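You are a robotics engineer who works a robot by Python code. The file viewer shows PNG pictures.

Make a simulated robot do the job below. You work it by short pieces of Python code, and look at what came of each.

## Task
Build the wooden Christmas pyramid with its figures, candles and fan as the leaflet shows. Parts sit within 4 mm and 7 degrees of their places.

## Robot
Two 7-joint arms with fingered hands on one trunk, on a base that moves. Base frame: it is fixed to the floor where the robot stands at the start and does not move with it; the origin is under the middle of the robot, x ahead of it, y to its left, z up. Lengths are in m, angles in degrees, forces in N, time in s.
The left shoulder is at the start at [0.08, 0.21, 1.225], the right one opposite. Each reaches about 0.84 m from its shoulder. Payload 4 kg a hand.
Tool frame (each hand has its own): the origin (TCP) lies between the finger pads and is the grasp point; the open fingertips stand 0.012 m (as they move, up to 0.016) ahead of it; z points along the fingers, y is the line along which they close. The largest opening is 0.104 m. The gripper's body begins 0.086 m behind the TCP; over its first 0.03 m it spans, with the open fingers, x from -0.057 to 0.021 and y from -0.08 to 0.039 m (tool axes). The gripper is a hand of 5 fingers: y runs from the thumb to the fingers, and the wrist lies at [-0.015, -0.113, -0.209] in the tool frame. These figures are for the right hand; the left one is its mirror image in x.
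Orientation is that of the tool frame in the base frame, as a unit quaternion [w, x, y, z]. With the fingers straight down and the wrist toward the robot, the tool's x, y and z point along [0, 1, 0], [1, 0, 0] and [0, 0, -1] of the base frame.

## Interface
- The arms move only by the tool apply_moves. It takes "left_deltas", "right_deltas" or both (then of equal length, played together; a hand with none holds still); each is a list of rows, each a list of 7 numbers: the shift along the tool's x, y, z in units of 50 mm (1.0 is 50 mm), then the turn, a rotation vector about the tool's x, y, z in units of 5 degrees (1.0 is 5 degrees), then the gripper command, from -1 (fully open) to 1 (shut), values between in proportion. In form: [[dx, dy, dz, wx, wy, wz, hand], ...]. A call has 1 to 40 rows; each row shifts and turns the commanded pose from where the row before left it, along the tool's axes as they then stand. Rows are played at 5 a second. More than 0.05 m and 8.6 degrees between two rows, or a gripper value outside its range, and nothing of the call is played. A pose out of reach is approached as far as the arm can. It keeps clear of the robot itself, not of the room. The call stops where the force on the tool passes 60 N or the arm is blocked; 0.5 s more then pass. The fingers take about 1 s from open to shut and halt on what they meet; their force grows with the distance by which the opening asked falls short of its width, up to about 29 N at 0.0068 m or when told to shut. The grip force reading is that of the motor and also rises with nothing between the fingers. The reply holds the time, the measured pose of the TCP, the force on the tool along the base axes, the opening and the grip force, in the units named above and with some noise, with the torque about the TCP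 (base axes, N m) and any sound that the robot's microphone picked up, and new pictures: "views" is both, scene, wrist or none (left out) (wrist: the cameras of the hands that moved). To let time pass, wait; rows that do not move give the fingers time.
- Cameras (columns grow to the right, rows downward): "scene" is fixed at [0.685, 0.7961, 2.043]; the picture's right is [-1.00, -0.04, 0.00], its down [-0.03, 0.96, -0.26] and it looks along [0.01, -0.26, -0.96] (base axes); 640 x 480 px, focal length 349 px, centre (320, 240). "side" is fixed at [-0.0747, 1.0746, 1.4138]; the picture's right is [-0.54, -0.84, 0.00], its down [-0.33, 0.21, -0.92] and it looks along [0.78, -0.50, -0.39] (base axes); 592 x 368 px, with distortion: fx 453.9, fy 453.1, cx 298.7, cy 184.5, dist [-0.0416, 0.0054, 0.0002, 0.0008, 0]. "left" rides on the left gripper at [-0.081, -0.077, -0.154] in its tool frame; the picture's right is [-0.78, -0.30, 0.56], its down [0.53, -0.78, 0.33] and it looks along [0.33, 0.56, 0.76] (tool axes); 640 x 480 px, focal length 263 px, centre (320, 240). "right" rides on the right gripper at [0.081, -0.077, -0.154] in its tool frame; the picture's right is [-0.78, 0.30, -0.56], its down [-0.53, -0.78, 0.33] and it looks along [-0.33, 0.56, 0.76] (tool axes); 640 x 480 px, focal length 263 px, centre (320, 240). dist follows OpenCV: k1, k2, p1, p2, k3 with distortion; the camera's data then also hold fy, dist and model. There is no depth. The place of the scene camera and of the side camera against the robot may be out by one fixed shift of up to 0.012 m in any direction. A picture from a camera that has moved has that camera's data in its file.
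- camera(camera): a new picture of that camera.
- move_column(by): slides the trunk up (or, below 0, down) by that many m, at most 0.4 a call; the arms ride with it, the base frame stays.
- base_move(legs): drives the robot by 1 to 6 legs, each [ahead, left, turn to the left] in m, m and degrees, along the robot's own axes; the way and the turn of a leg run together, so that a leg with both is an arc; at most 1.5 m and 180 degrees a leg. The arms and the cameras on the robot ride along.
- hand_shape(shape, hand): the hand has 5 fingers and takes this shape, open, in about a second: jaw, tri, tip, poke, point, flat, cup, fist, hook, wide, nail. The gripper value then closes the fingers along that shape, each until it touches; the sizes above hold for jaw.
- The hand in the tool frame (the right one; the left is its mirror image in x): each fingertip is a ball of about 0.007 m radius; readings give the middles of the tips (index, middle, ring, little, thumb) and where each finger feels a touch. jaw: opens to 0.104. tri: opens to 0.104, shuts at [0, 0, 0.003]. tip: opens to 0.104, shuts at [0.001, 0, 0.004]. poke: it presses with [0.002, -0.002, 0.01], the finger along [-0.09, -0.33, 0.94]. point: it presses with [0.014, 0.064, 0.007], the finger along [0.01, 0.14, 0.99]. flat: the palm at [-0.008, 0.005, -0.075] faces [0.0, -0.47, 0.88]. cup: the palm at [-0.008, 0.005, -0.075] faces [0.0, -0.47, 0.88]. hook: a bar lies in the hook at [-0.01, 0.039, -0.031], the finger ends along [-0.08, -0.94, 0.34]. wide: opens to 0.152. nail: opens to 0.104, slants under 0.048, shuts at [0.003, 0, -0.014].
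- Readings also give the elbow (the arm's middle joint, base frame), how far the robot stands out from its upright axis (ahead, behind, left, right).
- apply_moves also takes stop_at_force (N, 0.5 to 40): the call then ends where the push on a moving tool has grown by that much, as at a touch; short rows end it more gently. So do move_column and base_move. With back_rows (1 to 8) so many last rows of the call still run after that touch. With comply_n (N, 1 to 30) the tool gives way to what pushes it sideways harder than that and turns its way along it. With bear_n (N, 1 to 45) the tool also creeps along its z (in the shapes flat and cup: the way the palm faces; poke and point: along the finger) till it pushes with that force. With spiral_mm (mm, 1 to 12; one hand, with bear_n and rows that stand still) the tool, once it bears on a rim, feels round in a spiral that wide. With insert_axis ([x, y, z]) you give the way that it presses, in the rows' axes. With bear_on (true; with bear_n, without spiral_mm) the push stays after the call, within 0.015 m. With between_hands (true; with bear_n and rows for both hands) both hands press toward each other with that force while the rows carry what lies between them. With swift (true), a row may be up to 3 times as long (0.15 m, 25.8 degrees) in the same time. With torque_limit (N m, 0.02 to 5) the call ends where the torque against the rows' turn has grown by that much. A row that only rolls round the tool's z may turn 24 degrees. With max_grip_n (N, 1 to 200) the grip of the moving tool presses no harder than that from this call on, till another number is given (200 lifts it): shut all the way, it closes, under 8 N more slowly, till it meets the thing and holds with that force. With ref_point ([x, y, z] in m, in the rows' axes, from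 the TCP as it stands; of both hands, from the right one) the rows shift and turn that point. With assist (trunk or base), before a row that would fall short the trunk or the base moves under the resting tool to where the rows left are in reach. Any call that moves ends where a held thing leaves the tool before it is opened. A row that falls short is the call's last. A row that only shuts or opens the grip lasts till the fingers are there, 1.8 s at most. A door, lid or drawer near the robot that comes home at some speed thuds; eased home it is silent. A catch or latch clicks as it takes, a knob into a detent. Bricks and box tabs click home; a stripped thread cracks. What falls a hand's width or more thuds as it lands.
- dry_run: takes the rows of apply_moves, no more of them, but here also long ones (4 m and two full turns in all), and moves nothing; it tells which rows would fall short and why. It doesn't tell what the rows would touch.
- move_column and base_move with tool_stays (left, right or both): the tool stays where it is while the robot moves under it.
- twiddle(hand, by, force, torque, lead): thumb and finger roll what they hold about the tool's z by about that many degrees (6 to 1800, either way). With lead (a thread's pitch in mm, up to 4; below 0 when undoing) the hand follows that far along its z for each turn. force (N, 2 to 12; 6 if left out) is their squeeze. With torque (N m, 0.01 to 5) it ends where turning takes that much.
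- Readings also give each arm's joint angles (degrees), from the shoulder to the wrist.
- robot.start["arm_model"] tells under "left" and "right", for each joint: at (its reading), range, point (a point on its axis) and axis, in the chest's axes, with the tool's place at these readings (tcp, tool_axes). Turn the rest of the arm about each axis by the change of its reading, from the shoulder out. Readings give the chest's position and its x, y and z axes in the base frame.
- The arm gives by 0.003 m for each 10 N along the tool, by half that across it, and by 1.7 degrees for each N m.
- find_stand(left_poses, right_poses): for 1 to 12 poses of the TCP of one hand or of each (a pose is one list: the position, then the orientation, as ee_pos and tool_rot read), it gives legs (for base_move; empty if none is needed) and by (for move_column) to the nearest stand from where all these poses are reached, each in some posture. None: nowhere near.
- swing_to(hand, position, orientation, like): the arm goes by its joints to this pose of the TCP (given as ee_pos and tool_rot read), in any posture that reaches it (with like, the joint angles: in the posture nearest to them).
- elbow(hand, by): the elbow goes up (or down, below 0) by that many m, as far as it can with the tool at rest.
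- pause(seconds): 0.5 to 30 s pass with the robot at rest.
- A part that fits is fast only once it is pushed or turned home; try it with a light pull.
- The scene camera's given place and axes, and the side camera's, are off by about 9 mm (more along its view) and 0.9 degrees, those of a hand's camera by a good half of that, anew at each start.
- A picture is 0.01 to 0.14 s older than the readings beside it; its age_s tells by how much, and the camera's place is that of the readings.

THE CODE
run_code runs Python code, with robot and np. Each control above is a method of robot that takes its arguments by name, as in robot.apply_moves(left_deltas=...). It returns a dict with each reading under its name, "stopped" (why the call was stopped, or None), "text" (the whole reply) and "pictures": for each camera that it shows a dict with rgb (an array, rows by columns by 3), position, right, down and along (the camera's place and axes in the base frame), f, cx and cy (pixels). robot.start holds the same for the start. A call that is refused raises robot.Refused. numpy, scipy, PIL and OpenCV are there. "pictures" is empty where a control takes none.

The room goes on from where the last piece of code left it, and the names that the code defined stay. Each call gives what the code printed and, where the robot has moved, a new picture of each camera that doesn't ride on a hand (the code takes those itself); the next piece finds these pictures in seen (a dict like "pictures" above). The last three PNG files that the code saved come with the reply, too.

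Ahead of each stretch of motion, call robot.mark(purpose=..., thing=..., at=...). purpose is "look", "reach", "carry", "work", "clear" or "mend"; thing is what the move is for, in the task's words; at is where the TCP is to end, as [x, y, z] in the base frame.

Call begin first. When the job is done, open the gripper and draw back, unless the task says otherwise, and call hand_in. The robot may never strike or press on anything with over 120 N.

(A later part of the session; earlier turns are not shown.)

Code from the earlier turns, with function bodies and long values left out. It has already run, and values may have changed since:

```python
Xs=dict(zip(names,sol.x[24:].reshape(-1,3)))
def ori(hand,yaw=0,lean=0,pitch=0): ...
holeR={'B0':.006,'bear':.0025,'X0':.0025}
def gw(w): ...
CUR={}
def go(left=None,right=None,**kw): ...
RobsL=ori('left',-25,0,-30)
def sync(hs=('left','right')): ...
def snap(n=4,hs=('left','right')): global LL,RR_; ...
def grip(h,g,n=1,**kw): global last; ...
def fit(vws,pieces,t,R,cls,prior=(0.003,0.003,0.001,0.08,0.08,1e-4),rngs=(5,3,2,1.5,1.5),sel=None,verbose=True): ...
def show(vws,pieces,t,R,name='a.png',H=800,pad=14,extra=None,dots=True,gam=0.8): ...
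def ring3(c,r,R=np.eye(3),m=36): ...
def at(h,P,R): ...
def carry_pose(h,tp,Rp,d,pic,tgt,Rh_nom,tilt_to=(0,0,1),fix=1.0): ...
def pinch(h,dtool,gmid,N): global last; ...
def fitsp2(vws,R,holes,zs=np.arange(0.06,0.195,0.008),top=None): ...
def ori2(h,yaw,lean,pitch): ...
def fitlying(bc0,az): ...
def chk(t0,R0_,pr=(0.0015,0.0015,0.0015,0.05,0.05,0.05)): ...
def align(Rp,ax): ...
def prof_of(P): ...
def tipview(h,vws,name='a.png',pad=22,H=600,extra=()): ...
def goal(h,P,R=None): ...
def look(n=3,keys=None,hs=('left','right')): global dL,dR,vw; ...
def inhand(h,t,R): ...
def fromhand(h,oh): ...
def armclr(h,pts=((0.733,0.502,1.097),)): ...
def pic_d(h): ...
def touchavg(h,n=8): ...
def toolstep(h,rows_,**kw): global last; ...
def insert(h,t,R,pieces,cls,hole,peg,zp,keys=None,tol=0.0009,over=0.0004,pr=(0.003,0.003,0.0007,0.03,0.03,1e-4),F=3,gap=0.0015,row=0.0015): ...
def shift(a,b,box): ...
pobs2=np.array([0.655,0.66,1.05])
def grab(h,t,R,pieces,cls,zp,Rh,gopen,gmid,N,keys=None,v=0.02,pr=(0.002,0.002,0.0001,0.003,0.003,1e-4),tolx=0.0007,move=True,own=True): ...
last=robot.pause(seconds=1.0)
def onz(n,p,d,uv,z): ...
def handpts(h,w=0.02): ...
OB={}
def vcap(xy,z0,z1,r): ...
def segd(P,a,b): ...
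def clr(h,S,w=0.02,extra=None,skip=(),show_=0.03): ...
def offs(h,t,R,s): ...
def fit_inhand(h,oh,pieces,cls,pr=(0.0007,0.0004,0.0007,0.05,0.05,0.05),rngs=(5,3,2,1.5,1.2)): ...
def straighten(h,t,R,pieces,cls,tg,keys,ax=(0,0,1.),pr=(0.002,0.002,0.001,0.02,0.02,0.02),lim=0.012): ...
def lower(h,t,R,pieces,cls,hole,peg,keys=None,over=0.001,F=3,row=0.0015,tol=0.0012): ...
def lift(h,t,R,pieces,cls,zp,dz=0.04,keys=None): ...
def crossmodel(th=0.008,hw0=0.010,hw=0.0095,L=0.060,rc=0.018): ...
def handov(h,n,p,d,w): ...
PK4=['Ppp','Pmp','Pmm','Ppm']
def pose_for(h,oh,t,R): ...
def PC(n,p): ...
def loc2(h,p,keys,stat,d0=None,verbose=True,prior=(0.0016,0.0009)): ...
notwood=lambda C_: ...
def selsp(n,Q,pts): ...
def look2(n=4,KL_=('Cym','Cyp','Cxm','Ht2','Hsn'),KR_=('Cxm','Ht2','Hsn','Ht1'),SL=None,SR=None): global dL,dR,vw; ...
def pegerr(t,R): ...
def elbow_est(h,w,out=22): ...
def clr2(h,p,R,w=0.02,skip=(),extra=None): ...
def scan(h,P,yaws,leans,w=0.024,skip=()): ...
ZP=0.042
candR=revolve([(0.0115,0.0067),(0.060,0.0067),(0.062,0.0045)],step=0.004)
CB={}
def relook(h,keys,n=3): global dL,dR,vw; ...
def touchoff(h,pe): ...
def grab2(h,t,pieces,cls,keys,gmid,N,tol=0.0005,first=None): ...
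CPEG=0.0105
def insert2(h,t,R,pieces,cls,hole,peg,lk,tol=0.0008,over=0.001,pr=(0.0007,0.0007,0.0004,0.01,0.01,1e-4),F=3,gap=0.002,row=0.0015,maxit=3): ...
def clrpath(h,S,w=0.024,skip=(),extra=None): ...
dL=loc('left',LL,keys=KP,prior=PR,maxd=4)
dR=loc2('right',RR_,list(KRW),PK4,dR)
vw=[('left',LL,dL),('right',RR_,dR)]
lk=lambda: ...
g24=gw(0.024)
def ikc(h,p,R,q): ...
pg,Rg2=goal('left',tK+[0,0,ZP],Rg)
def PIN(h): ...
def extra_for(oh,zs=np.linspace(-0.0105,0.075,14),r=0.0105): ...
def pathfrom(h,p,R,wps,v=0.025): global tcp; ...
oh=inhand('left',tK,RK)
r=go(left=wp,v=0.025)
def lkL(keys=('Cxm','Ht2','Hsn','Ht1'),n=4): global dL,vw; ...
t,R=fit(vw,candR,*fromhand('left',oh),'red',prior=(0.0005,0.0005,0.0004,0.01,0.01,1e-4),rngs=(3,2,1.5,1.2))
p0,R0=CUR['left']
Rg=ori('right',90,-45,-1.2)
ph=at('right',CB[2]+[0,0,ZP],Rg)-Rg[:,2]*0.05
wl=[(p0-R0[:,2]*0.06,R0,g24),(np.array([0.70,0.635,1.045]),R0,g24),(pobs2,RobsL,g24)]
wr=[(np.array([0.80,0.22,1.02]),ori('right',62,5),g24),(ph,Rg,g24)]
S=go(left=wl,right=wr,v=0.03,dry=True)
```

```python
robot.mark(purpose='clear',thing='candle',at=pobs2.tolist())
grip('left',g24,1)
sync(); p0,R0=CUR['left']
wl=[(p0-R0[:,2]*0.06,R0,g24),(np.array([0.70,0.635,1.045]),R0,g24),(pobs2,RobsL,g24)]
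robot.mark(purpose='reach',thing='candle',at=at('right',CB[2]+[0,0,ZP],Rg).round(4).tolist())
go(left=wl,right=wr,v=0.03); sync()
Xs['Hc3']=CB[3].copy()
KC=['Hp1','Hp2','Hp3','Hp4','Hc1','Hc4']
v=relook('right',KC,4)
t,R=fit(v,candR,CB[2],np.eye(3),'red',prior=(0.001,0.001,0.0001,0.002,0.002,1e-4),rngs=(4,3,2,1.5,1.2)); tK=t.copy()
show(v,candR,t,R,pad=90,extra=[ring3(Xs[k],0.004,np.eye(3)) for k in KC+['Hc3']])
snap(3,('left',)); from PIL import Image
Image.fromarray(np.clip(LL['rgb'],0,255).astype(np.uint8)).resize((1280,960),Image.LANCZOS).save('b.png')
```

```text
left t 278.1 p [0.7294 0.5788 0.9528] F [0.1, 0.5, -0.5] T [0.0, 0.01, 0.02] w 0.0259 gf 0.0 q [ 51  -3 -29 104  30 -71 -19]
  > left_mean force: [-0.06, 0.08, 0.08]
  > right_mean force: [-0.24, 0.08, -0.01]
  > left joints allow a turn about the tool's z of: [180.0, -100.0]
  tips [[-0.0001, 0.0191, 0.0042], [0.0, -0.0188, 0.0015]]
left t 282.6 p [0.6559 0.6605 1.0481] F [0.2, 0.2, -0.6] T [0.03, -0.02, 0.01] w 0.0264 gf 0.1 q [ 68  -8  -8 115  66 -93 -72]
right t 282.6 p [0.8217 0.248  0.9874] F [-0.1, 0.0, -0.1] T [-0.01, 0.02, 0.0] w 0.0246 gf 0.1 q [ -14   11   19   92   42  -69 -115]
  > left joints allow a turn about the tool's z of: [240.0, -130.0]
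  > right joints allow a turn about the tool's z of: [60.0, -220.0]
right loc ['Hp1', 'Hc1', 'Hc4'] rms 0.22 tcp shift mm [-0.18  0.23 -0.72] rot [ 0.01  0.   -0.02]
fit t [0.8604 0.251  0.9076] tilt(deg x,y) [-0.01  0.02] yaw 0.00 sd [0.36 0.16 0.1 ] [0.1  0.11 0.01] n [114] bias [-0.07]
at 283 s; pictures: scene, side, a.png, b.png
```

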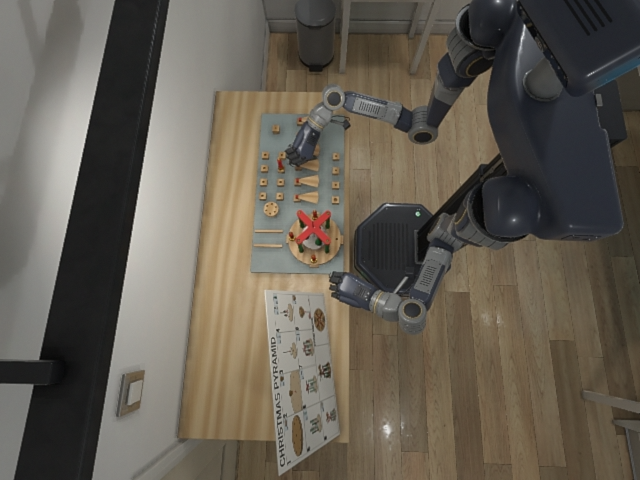

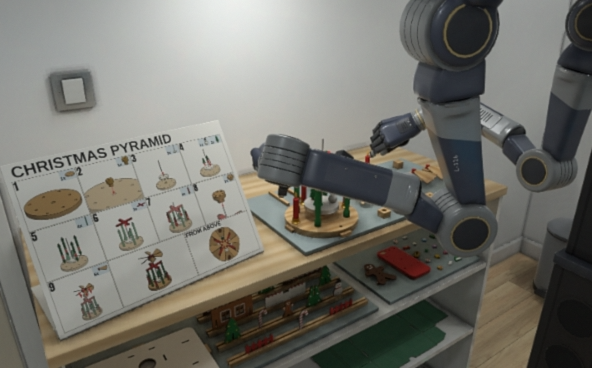

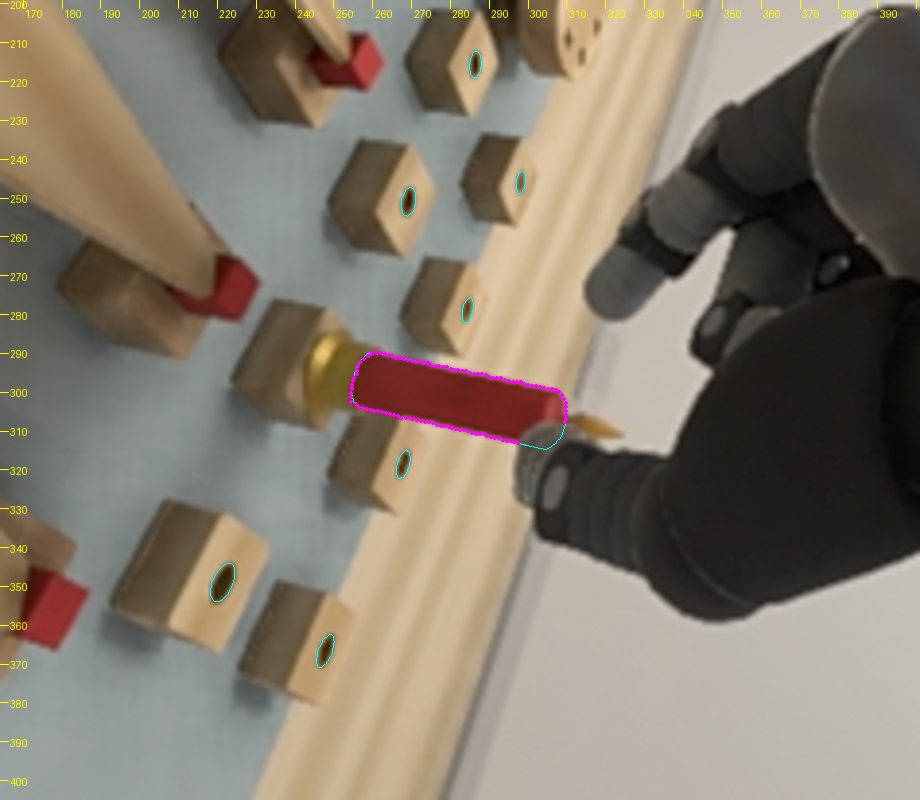

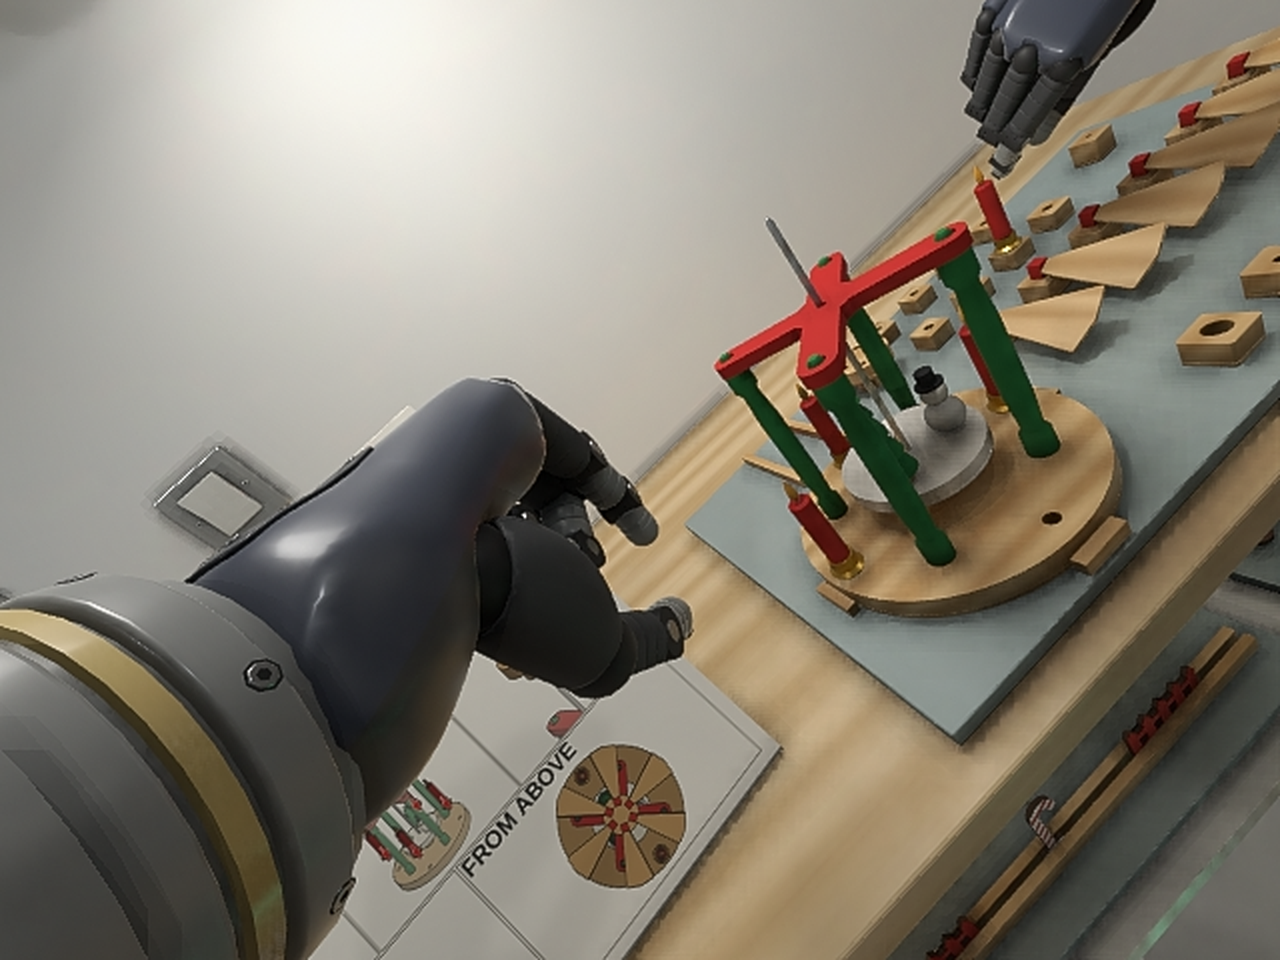

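```python
KC=['Hp1','Hp2','Hp3','Hc1','Hc4','Hc3']
v=relook('right',KC,4)
pg,Rg2=goal('right',CB[2]+[0,0,ZP],Rg); print(pg)
go(right=[(pg,Rg2,g24)],v=0.02); sync()
v=relook('right',KC,5); t,R=fit(v,candR,tK,np.eye(3),'red',prior=(0.002,0.002,0.0001,0.002,0.002,1e-4),rngs=(3,2,1.5,1.2)); q,pe,a,sa=offs('right',t,R,0); show(v,candR,t,R,pad=60,extra=[ring3(Xs[k],0.004,np.eye(3)) for k in KC])
r=robot.camera(camera='right'); print([k for k in r.keys()])
```

```text
Traceback (most recent call last):
  File "code185", line 2, in <module>
    v=relook('right',KC,4)
  File "code159", line 5, in relook
    if h=='right': dR=loc('right',RR_,keys=keys,prior=PR,maxd=4)
                      ~~~^^^^^^^^^^^^^^^^^^^^^^^^^^^^^^^^^^^^^^^
  File "code27", line 3, in loc
    o=auto(h,p,[k for k in (keys or baseK) if k not in ex],maxd=maxd)
  File "code9", line 25, in auto
    uv=proj(n,p,Xs[k])+off; rp=holeR[k]*p['f']/q[2]*np.linalg.norm(q)/q[2]+1.3
                               ~~~~~^^^
KeyError: 'Hc3'
at 283 s; pictures: none, as the robot has not moved
```

```python
holeR['Hc3']=holeR['Hc4']
v=relook('right',KC,4)
pg,Rg2=goal('right',CB[2]+[0,0,ZP],Rg); print(pg)
go(right=[(pg,Rg2,g24)],v=0.02); sync()
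v=relook('right',KC,5); t,R=fit(v,candR,tK,np.eye(3),'red',prior=(0.002,0.002,0.0001,0.002,0.002,1e-4),rngs=(3,2,1.5,1.2)); q,pe,a,sa=offs('right',t,R,0); show(v,candR,t,R,pad=60,extra=[ring3(Xs[k],0.004,np.eye(3)) for k in KC])
r=robot.camera(camera='right'); print([k for k in r.keys()])
```

```text
right loc ['Hp1', 'Hc1', 'Hc4', 'Hc3'] rms 0.19 tcp shift mm [-0.18  0.23 -0.71] rot [ 0.01  0.   -0.02]
[0.8571 0.251  0.9526]
right t 283.9 p [0.8575 0.2508 0.9534] F [-0.2, -0.3, 0.2] T [-0.04, 0.03, -0.01] w 0.0246 gf 0.1 q [ -13   16   19   80   43  -64 -122]
  > right joints allow a turn about the tool's z of: [70.0, -210.0]
right loc ['Hc1', 'Hc4', 'Hc3'] rms 0.07 tcp shift mm [-0.22  0.07 -0.59] rot [-0.01  0.    0.01]
fit t [0.8604 0.2511 0.9076] tilt(deg x,y) [ 0.01 -0.03] yaw 0.00 sd [0.36 0.19 0.1 ] [0.1  0.11 0.01] n [153] bias [-0.08]
axis in tool [-0.708  0.011 -0.707] pinch at s=42.9 mm y 0.40 perp -0.26 perp dir [-0.71  0.    0.71]
['stopped', 'text', 'taken', 'pictures']
at 284 s; pictures: scene, side, a.png
```

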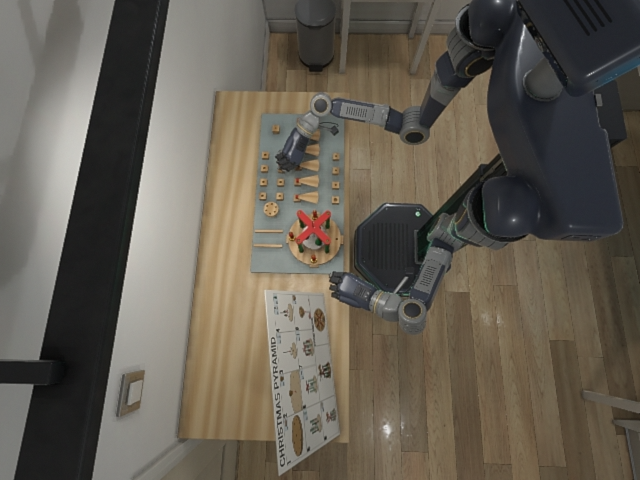

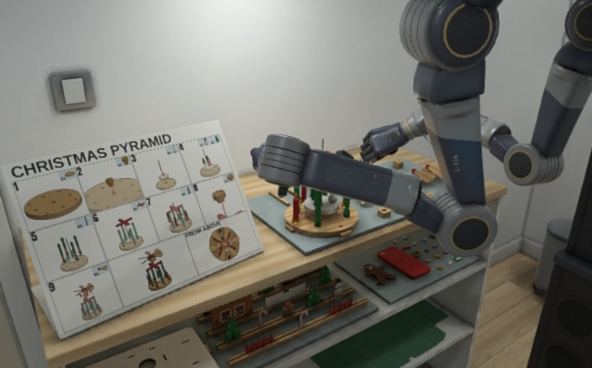

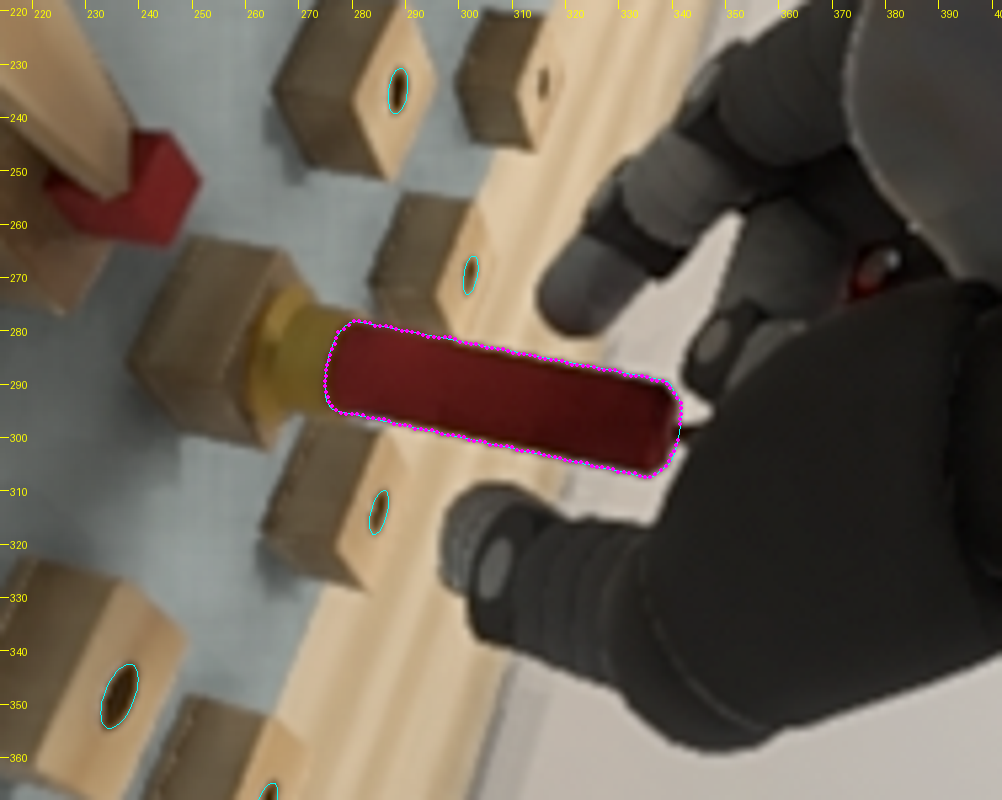

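```python
grip('right',1.0,2,max_grip_n=7); v=relook('right',KC,4)
t,R=fit(v,candR,t,R,'red',prior=(0.0004,0.0004,0.0002,0.02,0.02,1e-4),rngs=(3,2,1.5,1.2)); q,pe,a,sa=offs('right',t,R,0); touchoff('right',pe); show(v,candR,t,R,pad=20)
tK,RK=t,R; oh=inhand('right',t,R)
```

```text
right t 285.6 p [0.8571 0.251  0.9535] F [-0.2, 0.3, 0.8] T [0.01, 0.01, 0.01] w 0.0091 gf 7.2 q [ -13   16   19   80   43  -64 -122]
  > left_mean force: [0.2, 0.03, -0.22]
  > right_mean force: [0.06, -0.01, 0.28]
  > right_touch: [[-0.0006, 0.0081, 0.0051], -, -, -, [-0.0006, -0.006, 0.0041]]
  > right joints allow a turn about the tool's z of: [70.0, -210.0]
  tips [[0.0016, 0.0123, 0.0043], [0.0003, -0.0119, 0.0034]]
right loc ['Hc1', 'Hc4', 'Hc3'] rms 0.08 tcp shift mm [-0.21  0.17 -0.66] rot [ 0.02  0.   -0.01]
fit t [0.8606 0.251  0.9077] tilt(deg x,y) [0.2  0.44] yaw -0.00 sd [0.32 0.19 0.15] [0.44 0.81 0.01] n [121] bias [-0.08]
axis in tool [-0.709  0.018 -0.705] pinch at s=42.9 mm y 0.32 perp 0.52 perp dir [-0.71  0.    0.71]
touch says perp 2.95
at 286 s; pictures: scene, side, a.png
```

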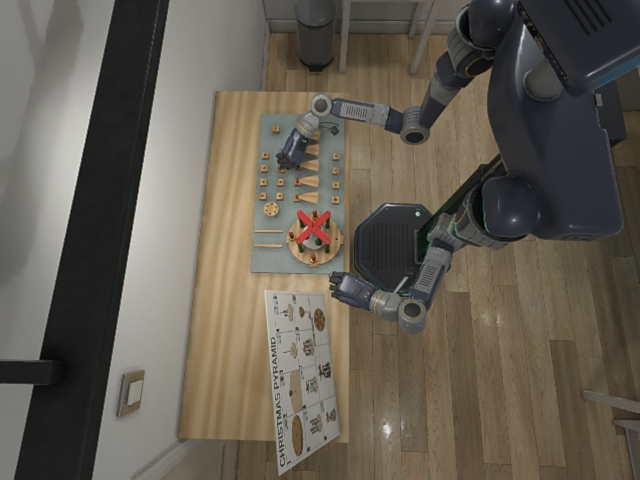

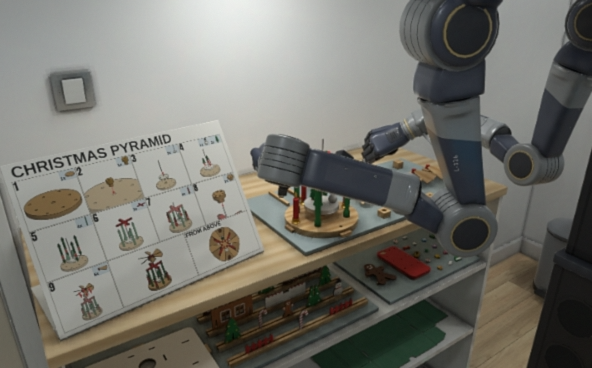

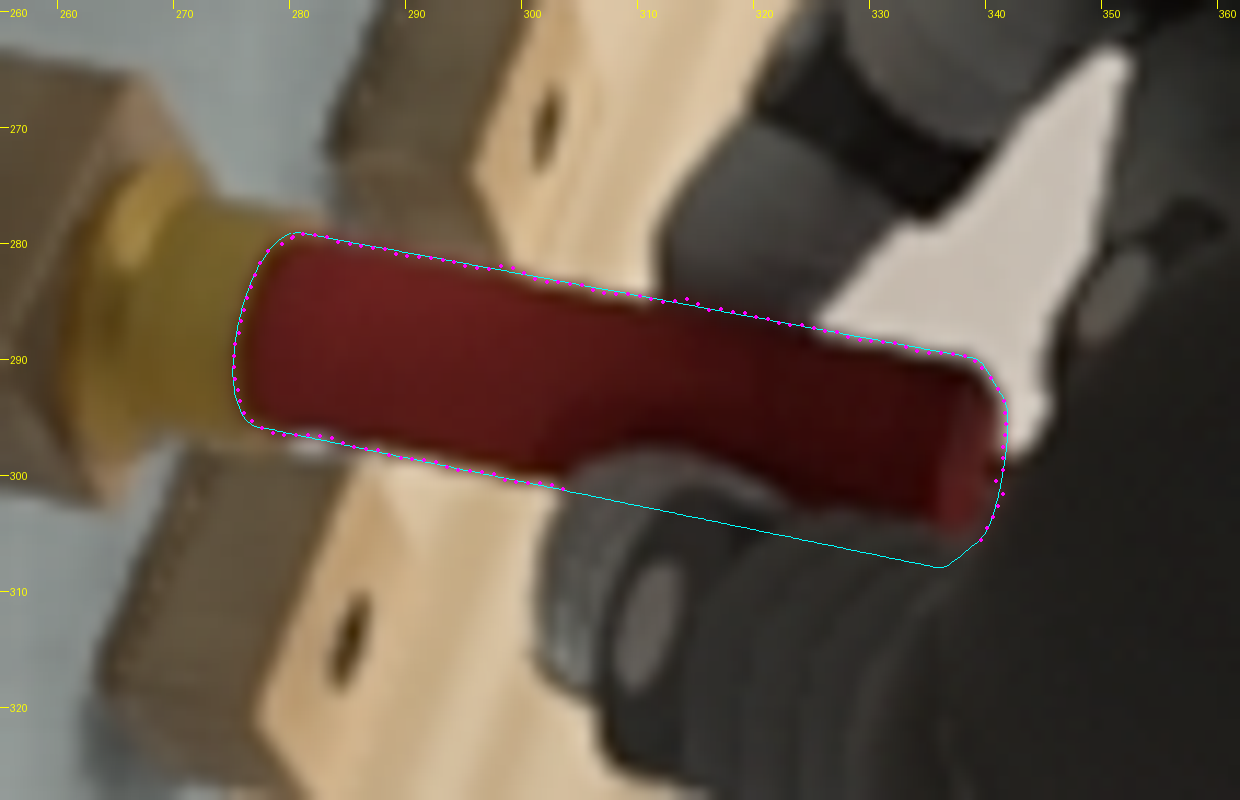

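```python
def touchavg(h,pe,n=4):
    global last
    T=[];F=[]
    for i in range(n):
        last=robot.pause(seconds=0.5); t=last[h+'_touch']; T.append([t[0],t[4]]); F.append(np.array(last[h+'_fingertips'])[[0,4]])
    T=np.array(T,float).mean(0); F=np.array(F).mean(0); print('touch',(T*1000).round(2).tolist(),'tips',(F*1000).round(2).tolist(),'perp',((T-F)@pe/0.55*1000).round(2), 'contact rel PIN',((T-PIN(h))@pe*1000).round(2))
touchavg('right',pe,4)
```

```text
touch [[-0.22, 8.05, 4.95], [-0.78, -6.25, 4.1]] tips [[1.6, 12.3, 4.3], [0.3, -11.9, 3.4]] perp [3.18 2.28] contact rel PIN [0.3  0.09]
at 288 s; pictures: scene, side
```

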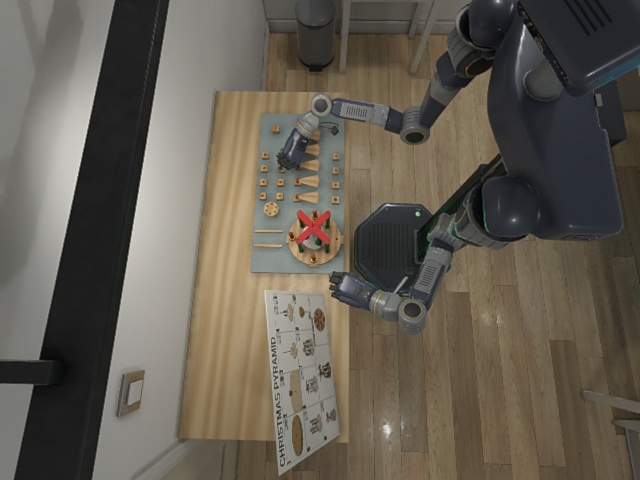

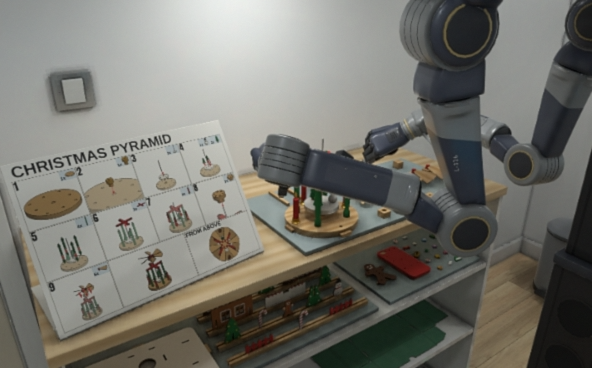

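```python
grip('right',gw(0.018),1)
toolstep('right',[(pe*0.0017+np.array([0,0.0005,0]),gw(0.018))])
v=relook('right',KC,4); t,R=fit(v,candR,tK,np.eye(3),'red',prior=(0.0004,0.0004,0.0002,0.02,0.02,1e-4),rngs=(3,2,1.5,1.2)); q,pe,a,sa=offs('right',t,R,0)
grip('right',1.0,2,max_grip_n=7); v=relook('right',KC,4)
t,R=fit(v,candR,t,R,'red',prior=(0.0004,0.0004,0.0002,0.02,0.02,1e-4),rngs=(3,2,1.5,1.2)); q,pe,a,sa=offs('right',t,R,0); touchoff('right',pe); show(v,candR,t,R,pad=20)
touchavg('right',pe,2)
tK,RK=t,R; oh=inhand('right',t,R)
```

```text
right t 288.9 p [0.8571 0.251  0.9534] F [-0.4, 0.0, 0.6] T [-0.01, 0.0, 0.02] w 0.0164 gf 0.0 q [ -13   16   19   80   43  -64 -122]
  > left_mean force: [0.15, 0.08, -0.15]
  > right_mean force: [-0.14, -0.01, -0.18]
  > right joints allow a turn about the tool's z of: [70.0, -210.0]
  tips [[0.0, 0.0165, 0.0043], [-0.0003, -0.0167, 0.0027]]
right t 289.6 p [0.8597 0.2519 0.9538] F [-0.4, -0.5, 0.2] T [0.0, -0.02, -0.05] w 0.0164 gf 0.2 q [ -13   16   19   79   43  -64 -123]
  > right joints allow a turn about the tool's z of: [70.0, -210.0]
right loc ['Hp1', 'Hp2', 'Hc4', 'Hc3'] rms 0.21 tcp shift mm [-1.67 -0.97 -1.27] rot [-0.  0. -0.]
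fit t [0.8609 0.2507 0.9076] tilt(deg x,y) [ 0.01 -0.15] yaw 0.00 sd [0.32 0.18 0.16] [0.41 0.81 0.01] n [156] bias [-0.08]
axis in tool [-0.706  0.008 -0.708] pinch at s=42.6 mm y -0.16 perp -0.52 perp dir [-0.71  0.    0.71]
right t 290.9 p [0.8596 0.2524 0.9543] F [-0.3, 0.1, -0.1] T [0.02, -0.01, 0.01] w 0.006 gf 7.0 q [ -13   16   19   79   43  -64 -122]
  > left_mean force: [0.14, 0.23, -0.08]
  > right_mean force: [0.01, -0.18, -0.04]
  > right_touch: [[0.0023, 0.0075, 0.004], -, -, -, [0.0015, -0.0064, 0.0033]]
  > right joints allow a turn about the tool's z of: [70.0, -210.0]
  tips [[0.0008, 0.0107, 0.0052], [-0.0008, -0.0125, 0.0033]]
right loc ['Hp1', 'Hp2', 'Hc3'] rms 0.15 tcp shift mm [-2.37 -1.41 -0.84] rot [ 0.01  0.   -0.01]
fit t [0.8608 0.2507 0.9076] tilt(deg x,y) [-0.3   0.61] yaw 0.00 sd [0.32 0.19 0.16] [0.45 0.81 0.01] n [129] bias [0.01]
axis in tool [-0.702  0.021 -0.711] pinch at s=43.5 mm y 0.35 perp -0.02 perp dir [-0.71  0.    0.7 ]
touch says perp -3.22
touch [[2.0, 6.65, 3.8], [0.75, -6.9, 2.45]] tips [[0.8, 10.7, 5.2], [-0.8, -12.5, 3.3]] perp [-3.34 -3.09] contact rel PIN [-2.1  -2.16]
at 292 s; pictures: scene, side, a.png
```

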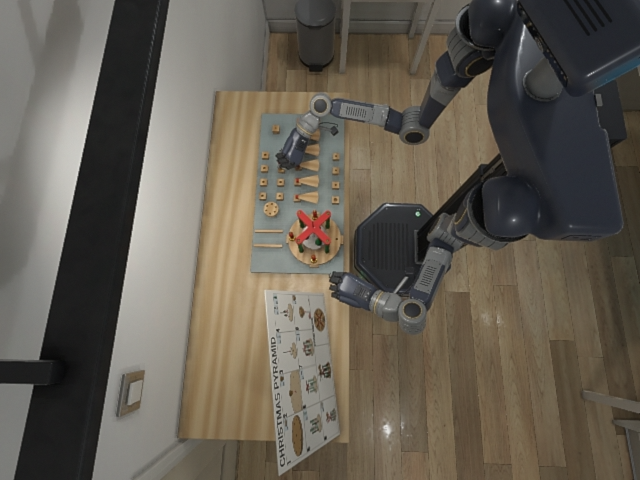

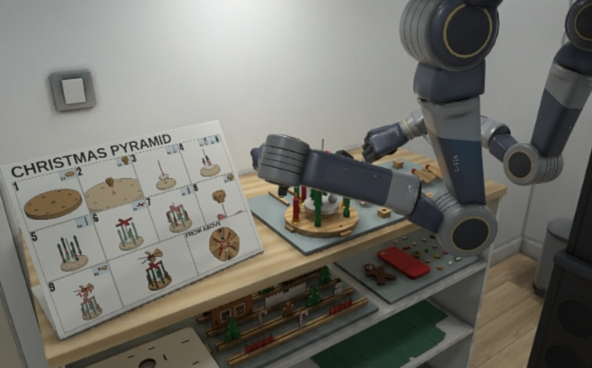

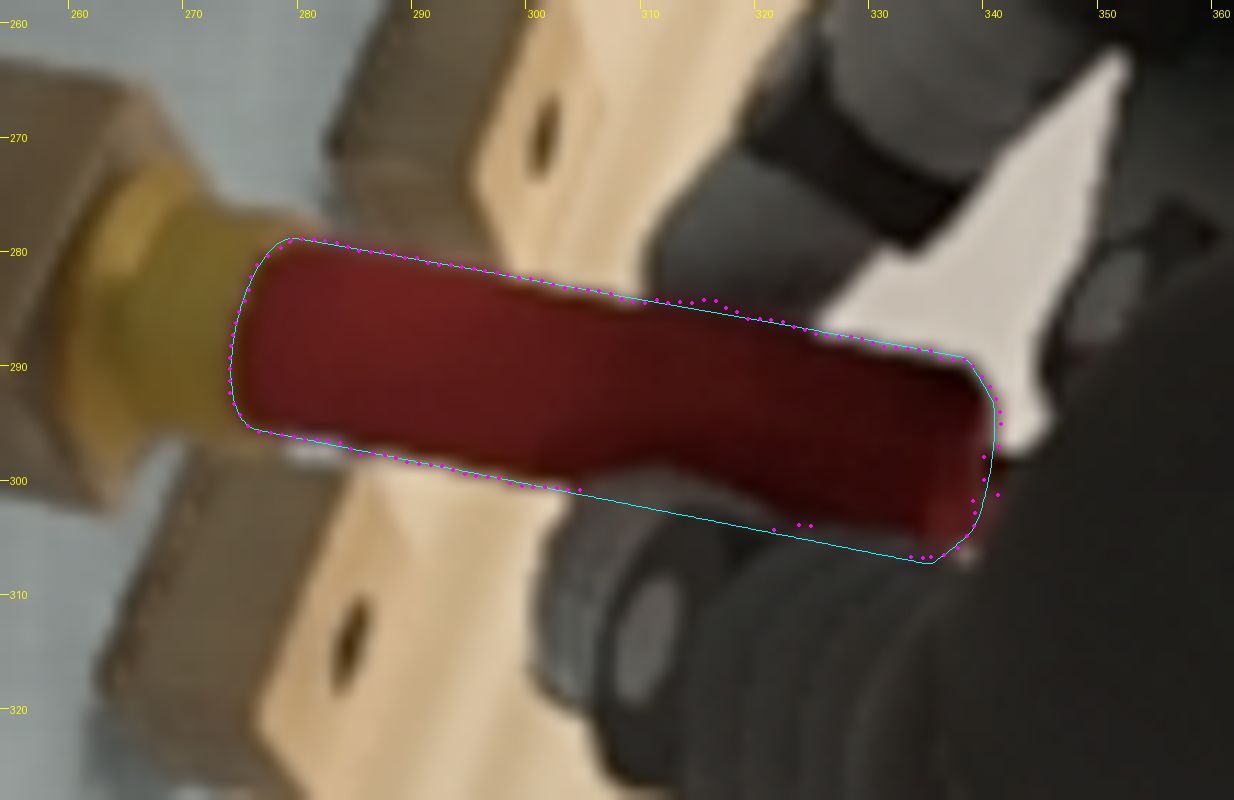

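```python
toolstep('right',[(np.zeros(3),gw(0.018)),(-pe*0.0011,gw(0.018))])
print(CUR['right'][0])
v=relook('right',KC,4); t,R=fit(v,candR,tK,np.eye(3),'red',prior=(0.0004,0.0004,0.0002,0.02,0.02,1e-4),rngs=(3,2,1.5,1.2)); q,pe,a,sa=offs('right',t,R,0)
```

```text
right t 293.6 p [0.8585 0.2521 0.9536] F [-0.3, -0.8, 0.0] T [-0.01, -0.01, -0.01] w 0.0172 gf 0.1 q [ -13   16   19   80   43  -64 -122]
  > right joints allow a turn about the tool's z of: [70.0, -210.0]
[0.8585 0.2521 0.9536]
right loc ['Hc1', 'Hc4', 'Hc3'] rms 0.06 tcp shift mm [-0.94  0.05 -0.7 ] rot [ 0.01  0.   -0.  ]
fit t [0.8606 0.251  0.9075] tilt(deg x,y) [-0.55 -0.28] yaw -0.00 sd [0.32 0.18 0.16] [0.39 0.78 0.01] n [155] bias [-0.12]
axis in tool [-0.699  0.006 -0.715] pinch at s=43.0 mm y -1.17 perp -0.73 perp dir [-0.71  0.    0.7 ]
at 294 s; pictures: scene, side
```

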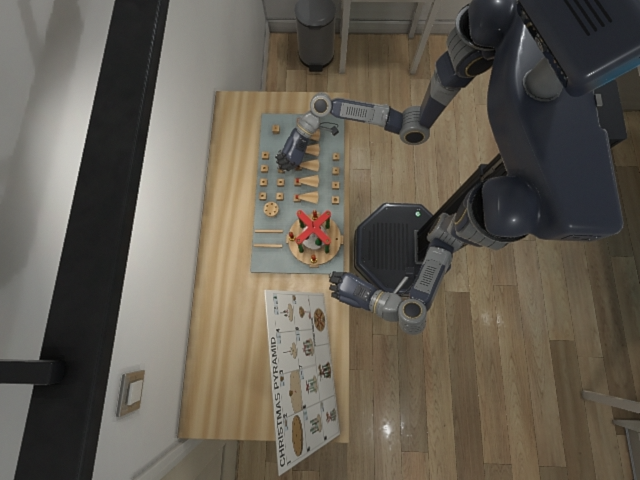

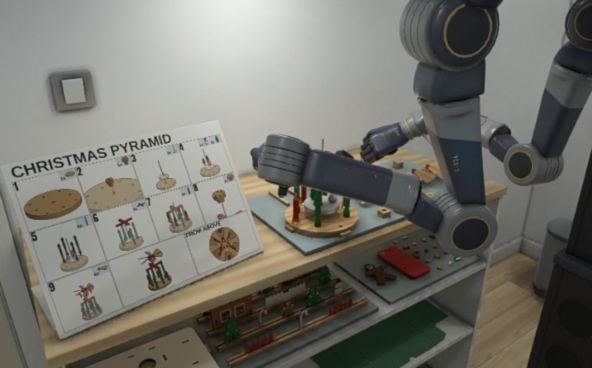

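```python
grip('right',1.0,2,max_grip_n=7); v=relook('right',KC,4)
t,R=fit(v,candR,t,R,'red',prior=(0.0004,0.0004,0.0002,0.02,0.02,1e-4),rngs=(3,2,1.5,1.2)); q,pe,a,sa=offs('right',t,R,0); touchoff('right',pe); show(v,candR,t,R,pad=20)
touchavg('right',pe,2)
tK,RK=t,R; oh=inhand('right',t,R)
```

```text
right t 294.9 p [0.8586 0.2521 0.9535] F [1.6, 0.3, -0.2] T [0.01, 0.0, 0.01] w 0.0097 gf 7.1 q [ -13   16   19   80   43  -64 -122]
  > left_mean force: [0.3, 0.06, -0.13]
  > right_mean force: [-0.09, -0.03, 0.14]
  > right_touch: [[0.001, 0.0074, 0.0027], -, -, -, [-0.0005, -0.0061, 0.0037]]
  > right joints allow a turn about the tool's z of: [70.0, -210.0]
  tips [[0.0019, 0.0123, 0.0039], [0.0005, -0.0128, 0.0029]]
right loc ['Hc1', 'Hc4', 'Hc3'] rms 0.07 tcp shift mm [-0.97  0.01 -0.77] rot [ 0.02  0.   -0.01]
fit t [0.8607 0.2512 0.9076] tilt(deg x,y) [-0.74  1.41] yaw 0.02 sd [0.32 0.19 0.16] [0.45 0.8  0.01] n [129] bias [-0.04]
axis in tool [-0.697  0.036 -0.716] pinch at s=42.8 mm y 0.38 perp -0.87 perp dir [-0.72  0.    0.7 ]
touch says perp 0.98
touch [[0.85, 7.2, 3.45], [0.1, -6.2, 4.0]] tips [[1.9, 12.3, 3.9], [0.5, -12.8, 2.9]] perp [0.8  1.92] contact rel PIN [-1.53 -0.61]
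at 296 s; pictures: scene, side, a.png
```

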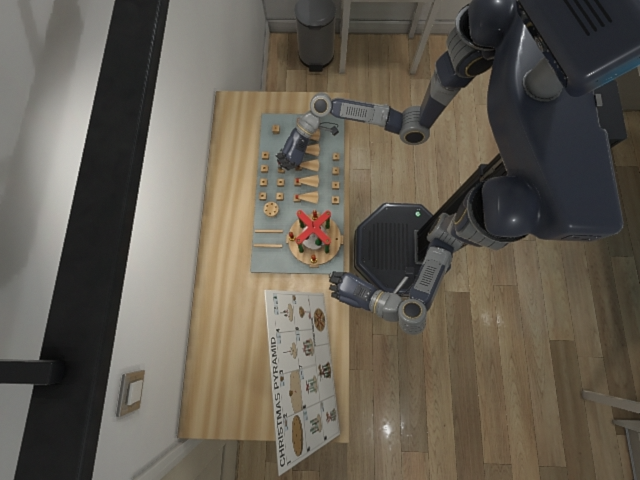

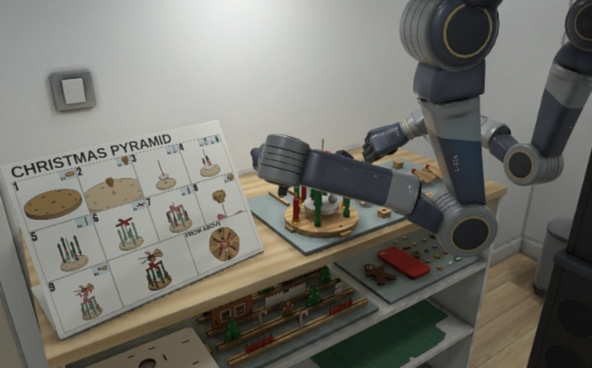

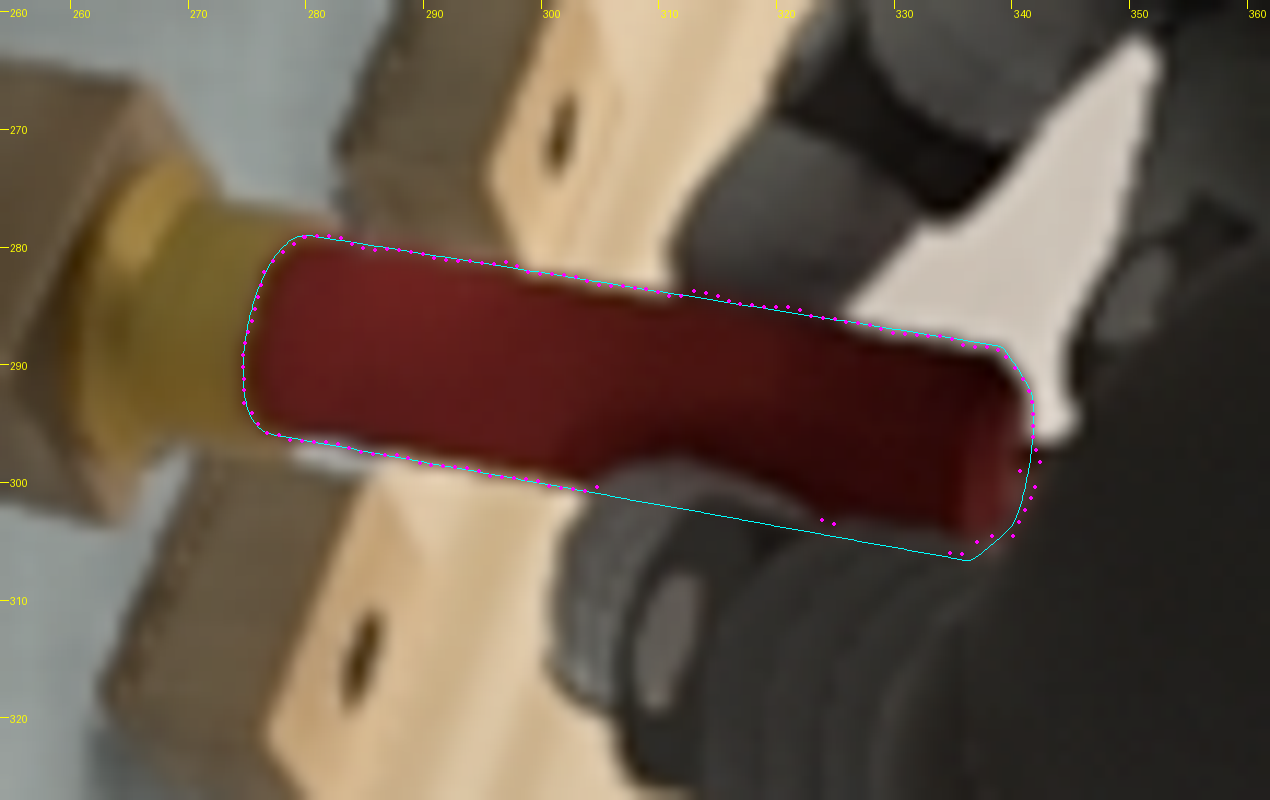

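```python
OB.pop('cand2',None); sync(); p0,R0=CUR['right']
RgP=ori('right',90,-45,-1.2)
pP,RP=carry_pose('right',tK,RK,dR,RR_,Xs['Cxm']+[0,0,CPEG+0.010],RgP); print(pP)
robot.mark(purpose='carry',thing='candle',at=(pP-[0,0,0.02]).round(4).tolist())
go(right=[(p0+[0,0,0.035],R0,1.0)],v=0.015); sync()
v=relook('right',KC,4)
t,R=fit(v,candR,*fromhand('right',oh),'red',prior=(0.0007,0.0007,0.0005,0.02,0.02,1e-4),rngs=(3,2,1.5,1.2)); q,pe,a,sa=offs('right',t,R,0); touchoff('right',pe); show(v,candR,t,R,pad=20)
tK,RK=t,R; oh=inhand('right',t,R); ex=extra_for(oh)
pP,RP=carry_pose('right',tK,RK,dR,RR_,Xs['Cxm']+[0,0,CPEG+0.010],RgP); print(pP)
wp=[(np.array([0.81,0.28,1.02]),R0,1),(np.array([0.655,0.385,1.01]),RP,1),(np.array([0.632,0.485,0.995]),RP,1),(pP,RP,1)]
S=go(right=wp,v=0.025,dry=True); clrpath('right',S['right'],0.013,extra=ex); clr('right',S['right'],0.013,extra=ex)
```

```text
[0.6549 0.5013 0.9739]
right t 297.2 p [0.8572 0.252  0.9885] F [0.0, 0.0, 0.0] T [0.0, -0.02, 0.03] w 0.0091 gf 7.2 q [ -13   18   19   85   41  -69 -118]
  > right_touch: [[0.0003, 0.0062, 0.0032], -, -, -, [-0.0008, -0.0058, 0.0043]]
  > right joints allow a turn about the tool's z of: [60.0, -210.0]
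right loc ['Hp1', 'Hp2', 'Hp3', 'Hc1', 'Hc4', 'Hc3'] rms 0.20 tcp shift mm [-0.42 -0.87 -0.79] rot [ 0.    0.   -0.02]
fit t [0.8597 0.25   0.9426] tilt(deg x,y) [-0.78  1.63] yaw 0.01 sd [0.52 0.28 0.25] [0.53 0.94 0.01] n [124] bias [0.02]
axis in tool [-0.696  0.039 -0.717] pinch at s=42.8 mm y 0.34 perp -0.97 perp dir [-0.72  0.    0.7 ]
touch says perp 2.33
[0.6544 0.5023 0.974 ]
17 rows; every row is in reach
right fingertips at the last pose, as now bent (base frame): [[0.657, 0.516, 0.971], [0.62, 0.499, 1.021], [0.628, 0.495, 1.037], [0.632, 0.495, 1.05], [0.658, 0.492, 0.971]]
right [(131, 'Cym'), (122, 'Cym'), (114, 'Cym'), (102, 'Cym'), (87, 'Cym'), (75, 'Cym'), (65, 'crossA'), (55, 'crossA'), (48, 'crossA'), (46, 'crossA'), (42, 'crossA'), (34, 'Pmm'), (29, 'Pmm'), (30, 'Pmm'), (32, 'Pmm'), (30, 'crossB'), (20, 'crossB')]
zmin 0.9143; crossB 0.021 (row 16 at [-0.043, 0.034, -0.054]); Pmp 0.024 (row 16 at [-0.043, 0.034, -0.054]); Pmm 0.027 (row 16 at [0.0, -0.016, -0.001])
at 297 s; pictures: scene, side, a.png
```

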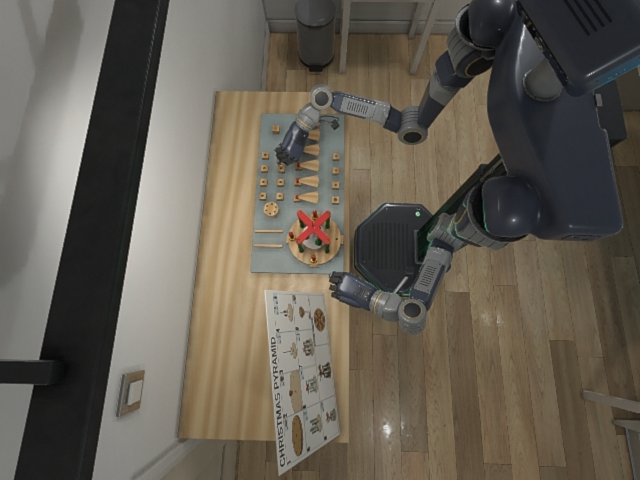

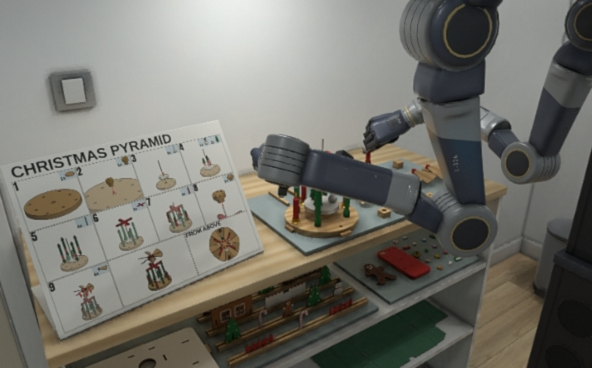

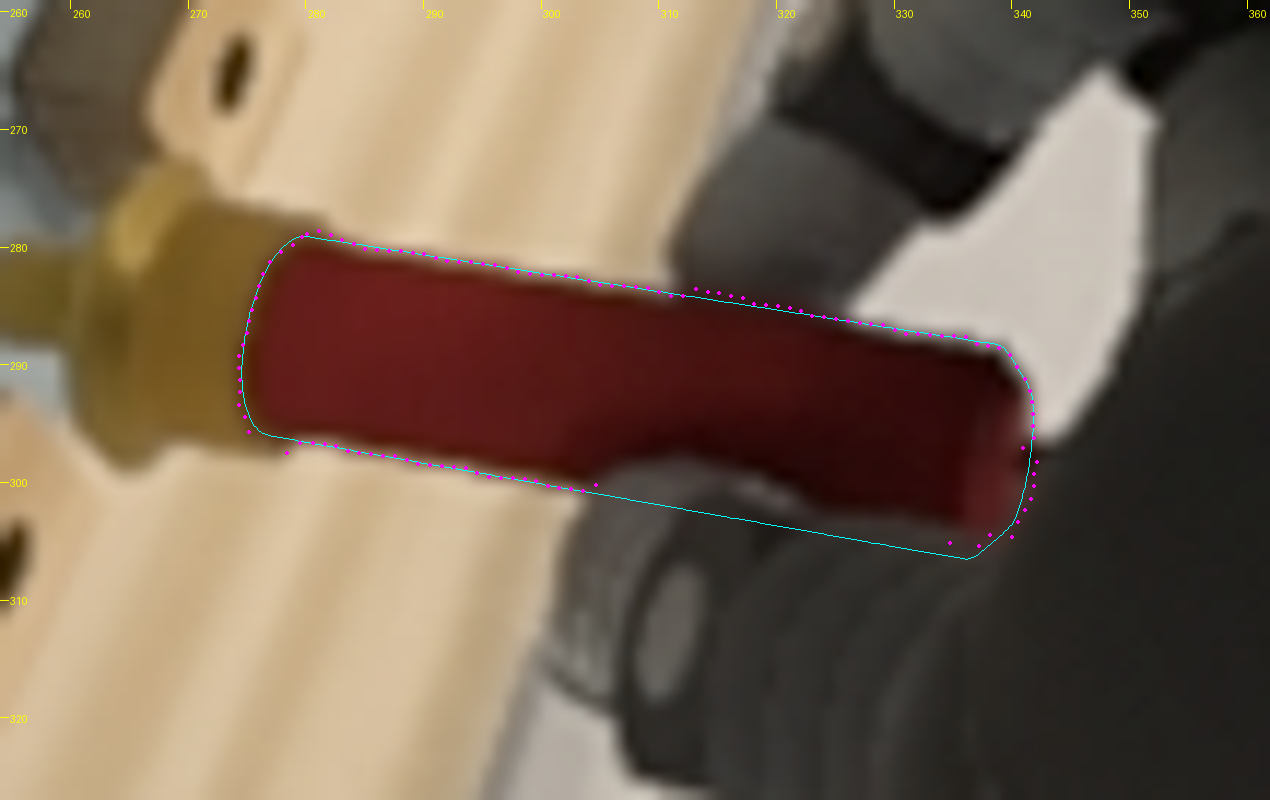

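```python
r=go(right=wp,v=0.025); print(r['stopped']); sync()
lk=lambda: look2(4,('Cxm','Ht2','Hsn','Ht1','Hp3','Hp2','Hc1'),('Cxm','Ht2','Hsn'))
lk()
t,R=fit(vw,candR,*fromhand('right',oh),'red',prior=(0.0012,0.0012,0.0007,0.02,0.02,1e-4),rngs=(4,3,2,1.5,1.2)); q,pe,a,sa=offs('right',t,R,0); touchoff('right',pe); show(vw,candR,t,R,pad=40,extra=[ring3(Xs['Cxm'],0.004,np.eye(3))])
print('peg tip - hole',(t-CPEG*R[:,2]-Xs['Cxm'])*1000)
```

```text
right t 301.1 p [0.6553 0.5038 0.9741] F [-0.8, 0.0, 0.4] T [0.02, 0.03, 0.01] w 0.0096 gf 7.1 q [-38   2 -19  98  -9 -43 -45]
  > right_touch: [[0.0008, 0.0078, 0.0027], -, -, -, [0.0002, -0.0062, 0.0042]]
  > right joints allow a turn about the tool's z of: [20.0, -210.0]
None
left loc ['Cxm', 'Ppp', 'Pmp'] rms 1.2 sd tcp shift mm [-2.86 -0.78  0.92] rot [ 0.   -0.01 -0.02]
right loc ['Cxm', 'Pmp', 'Pmm', 'Ppm'] rms 1.2 sd tcp shift mm [-1.17 -0.35 -0.22] rot [ 0.02  0.03 -0.  ]
fit t [0.656  0.5047 0.9288] tilt(deg x,y) [ 0.06 -1.16] yaw -0.43 sd [0.26 0.16 0.13] [0.44 0.81 0.01] n [35, 133] bias [ 0.11 -0.01]
axis in tool [-0.699  0.024 -0.715] pinch at s=42.8 mm y 0.52 perp -1.41 perp dir [-0.72  0.    0.7 ]
touch says perp 1.42
peg tip - hole [-0.3969  3.2796 10.7796]
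at 301 s; pictures: scene, side, a.png
```

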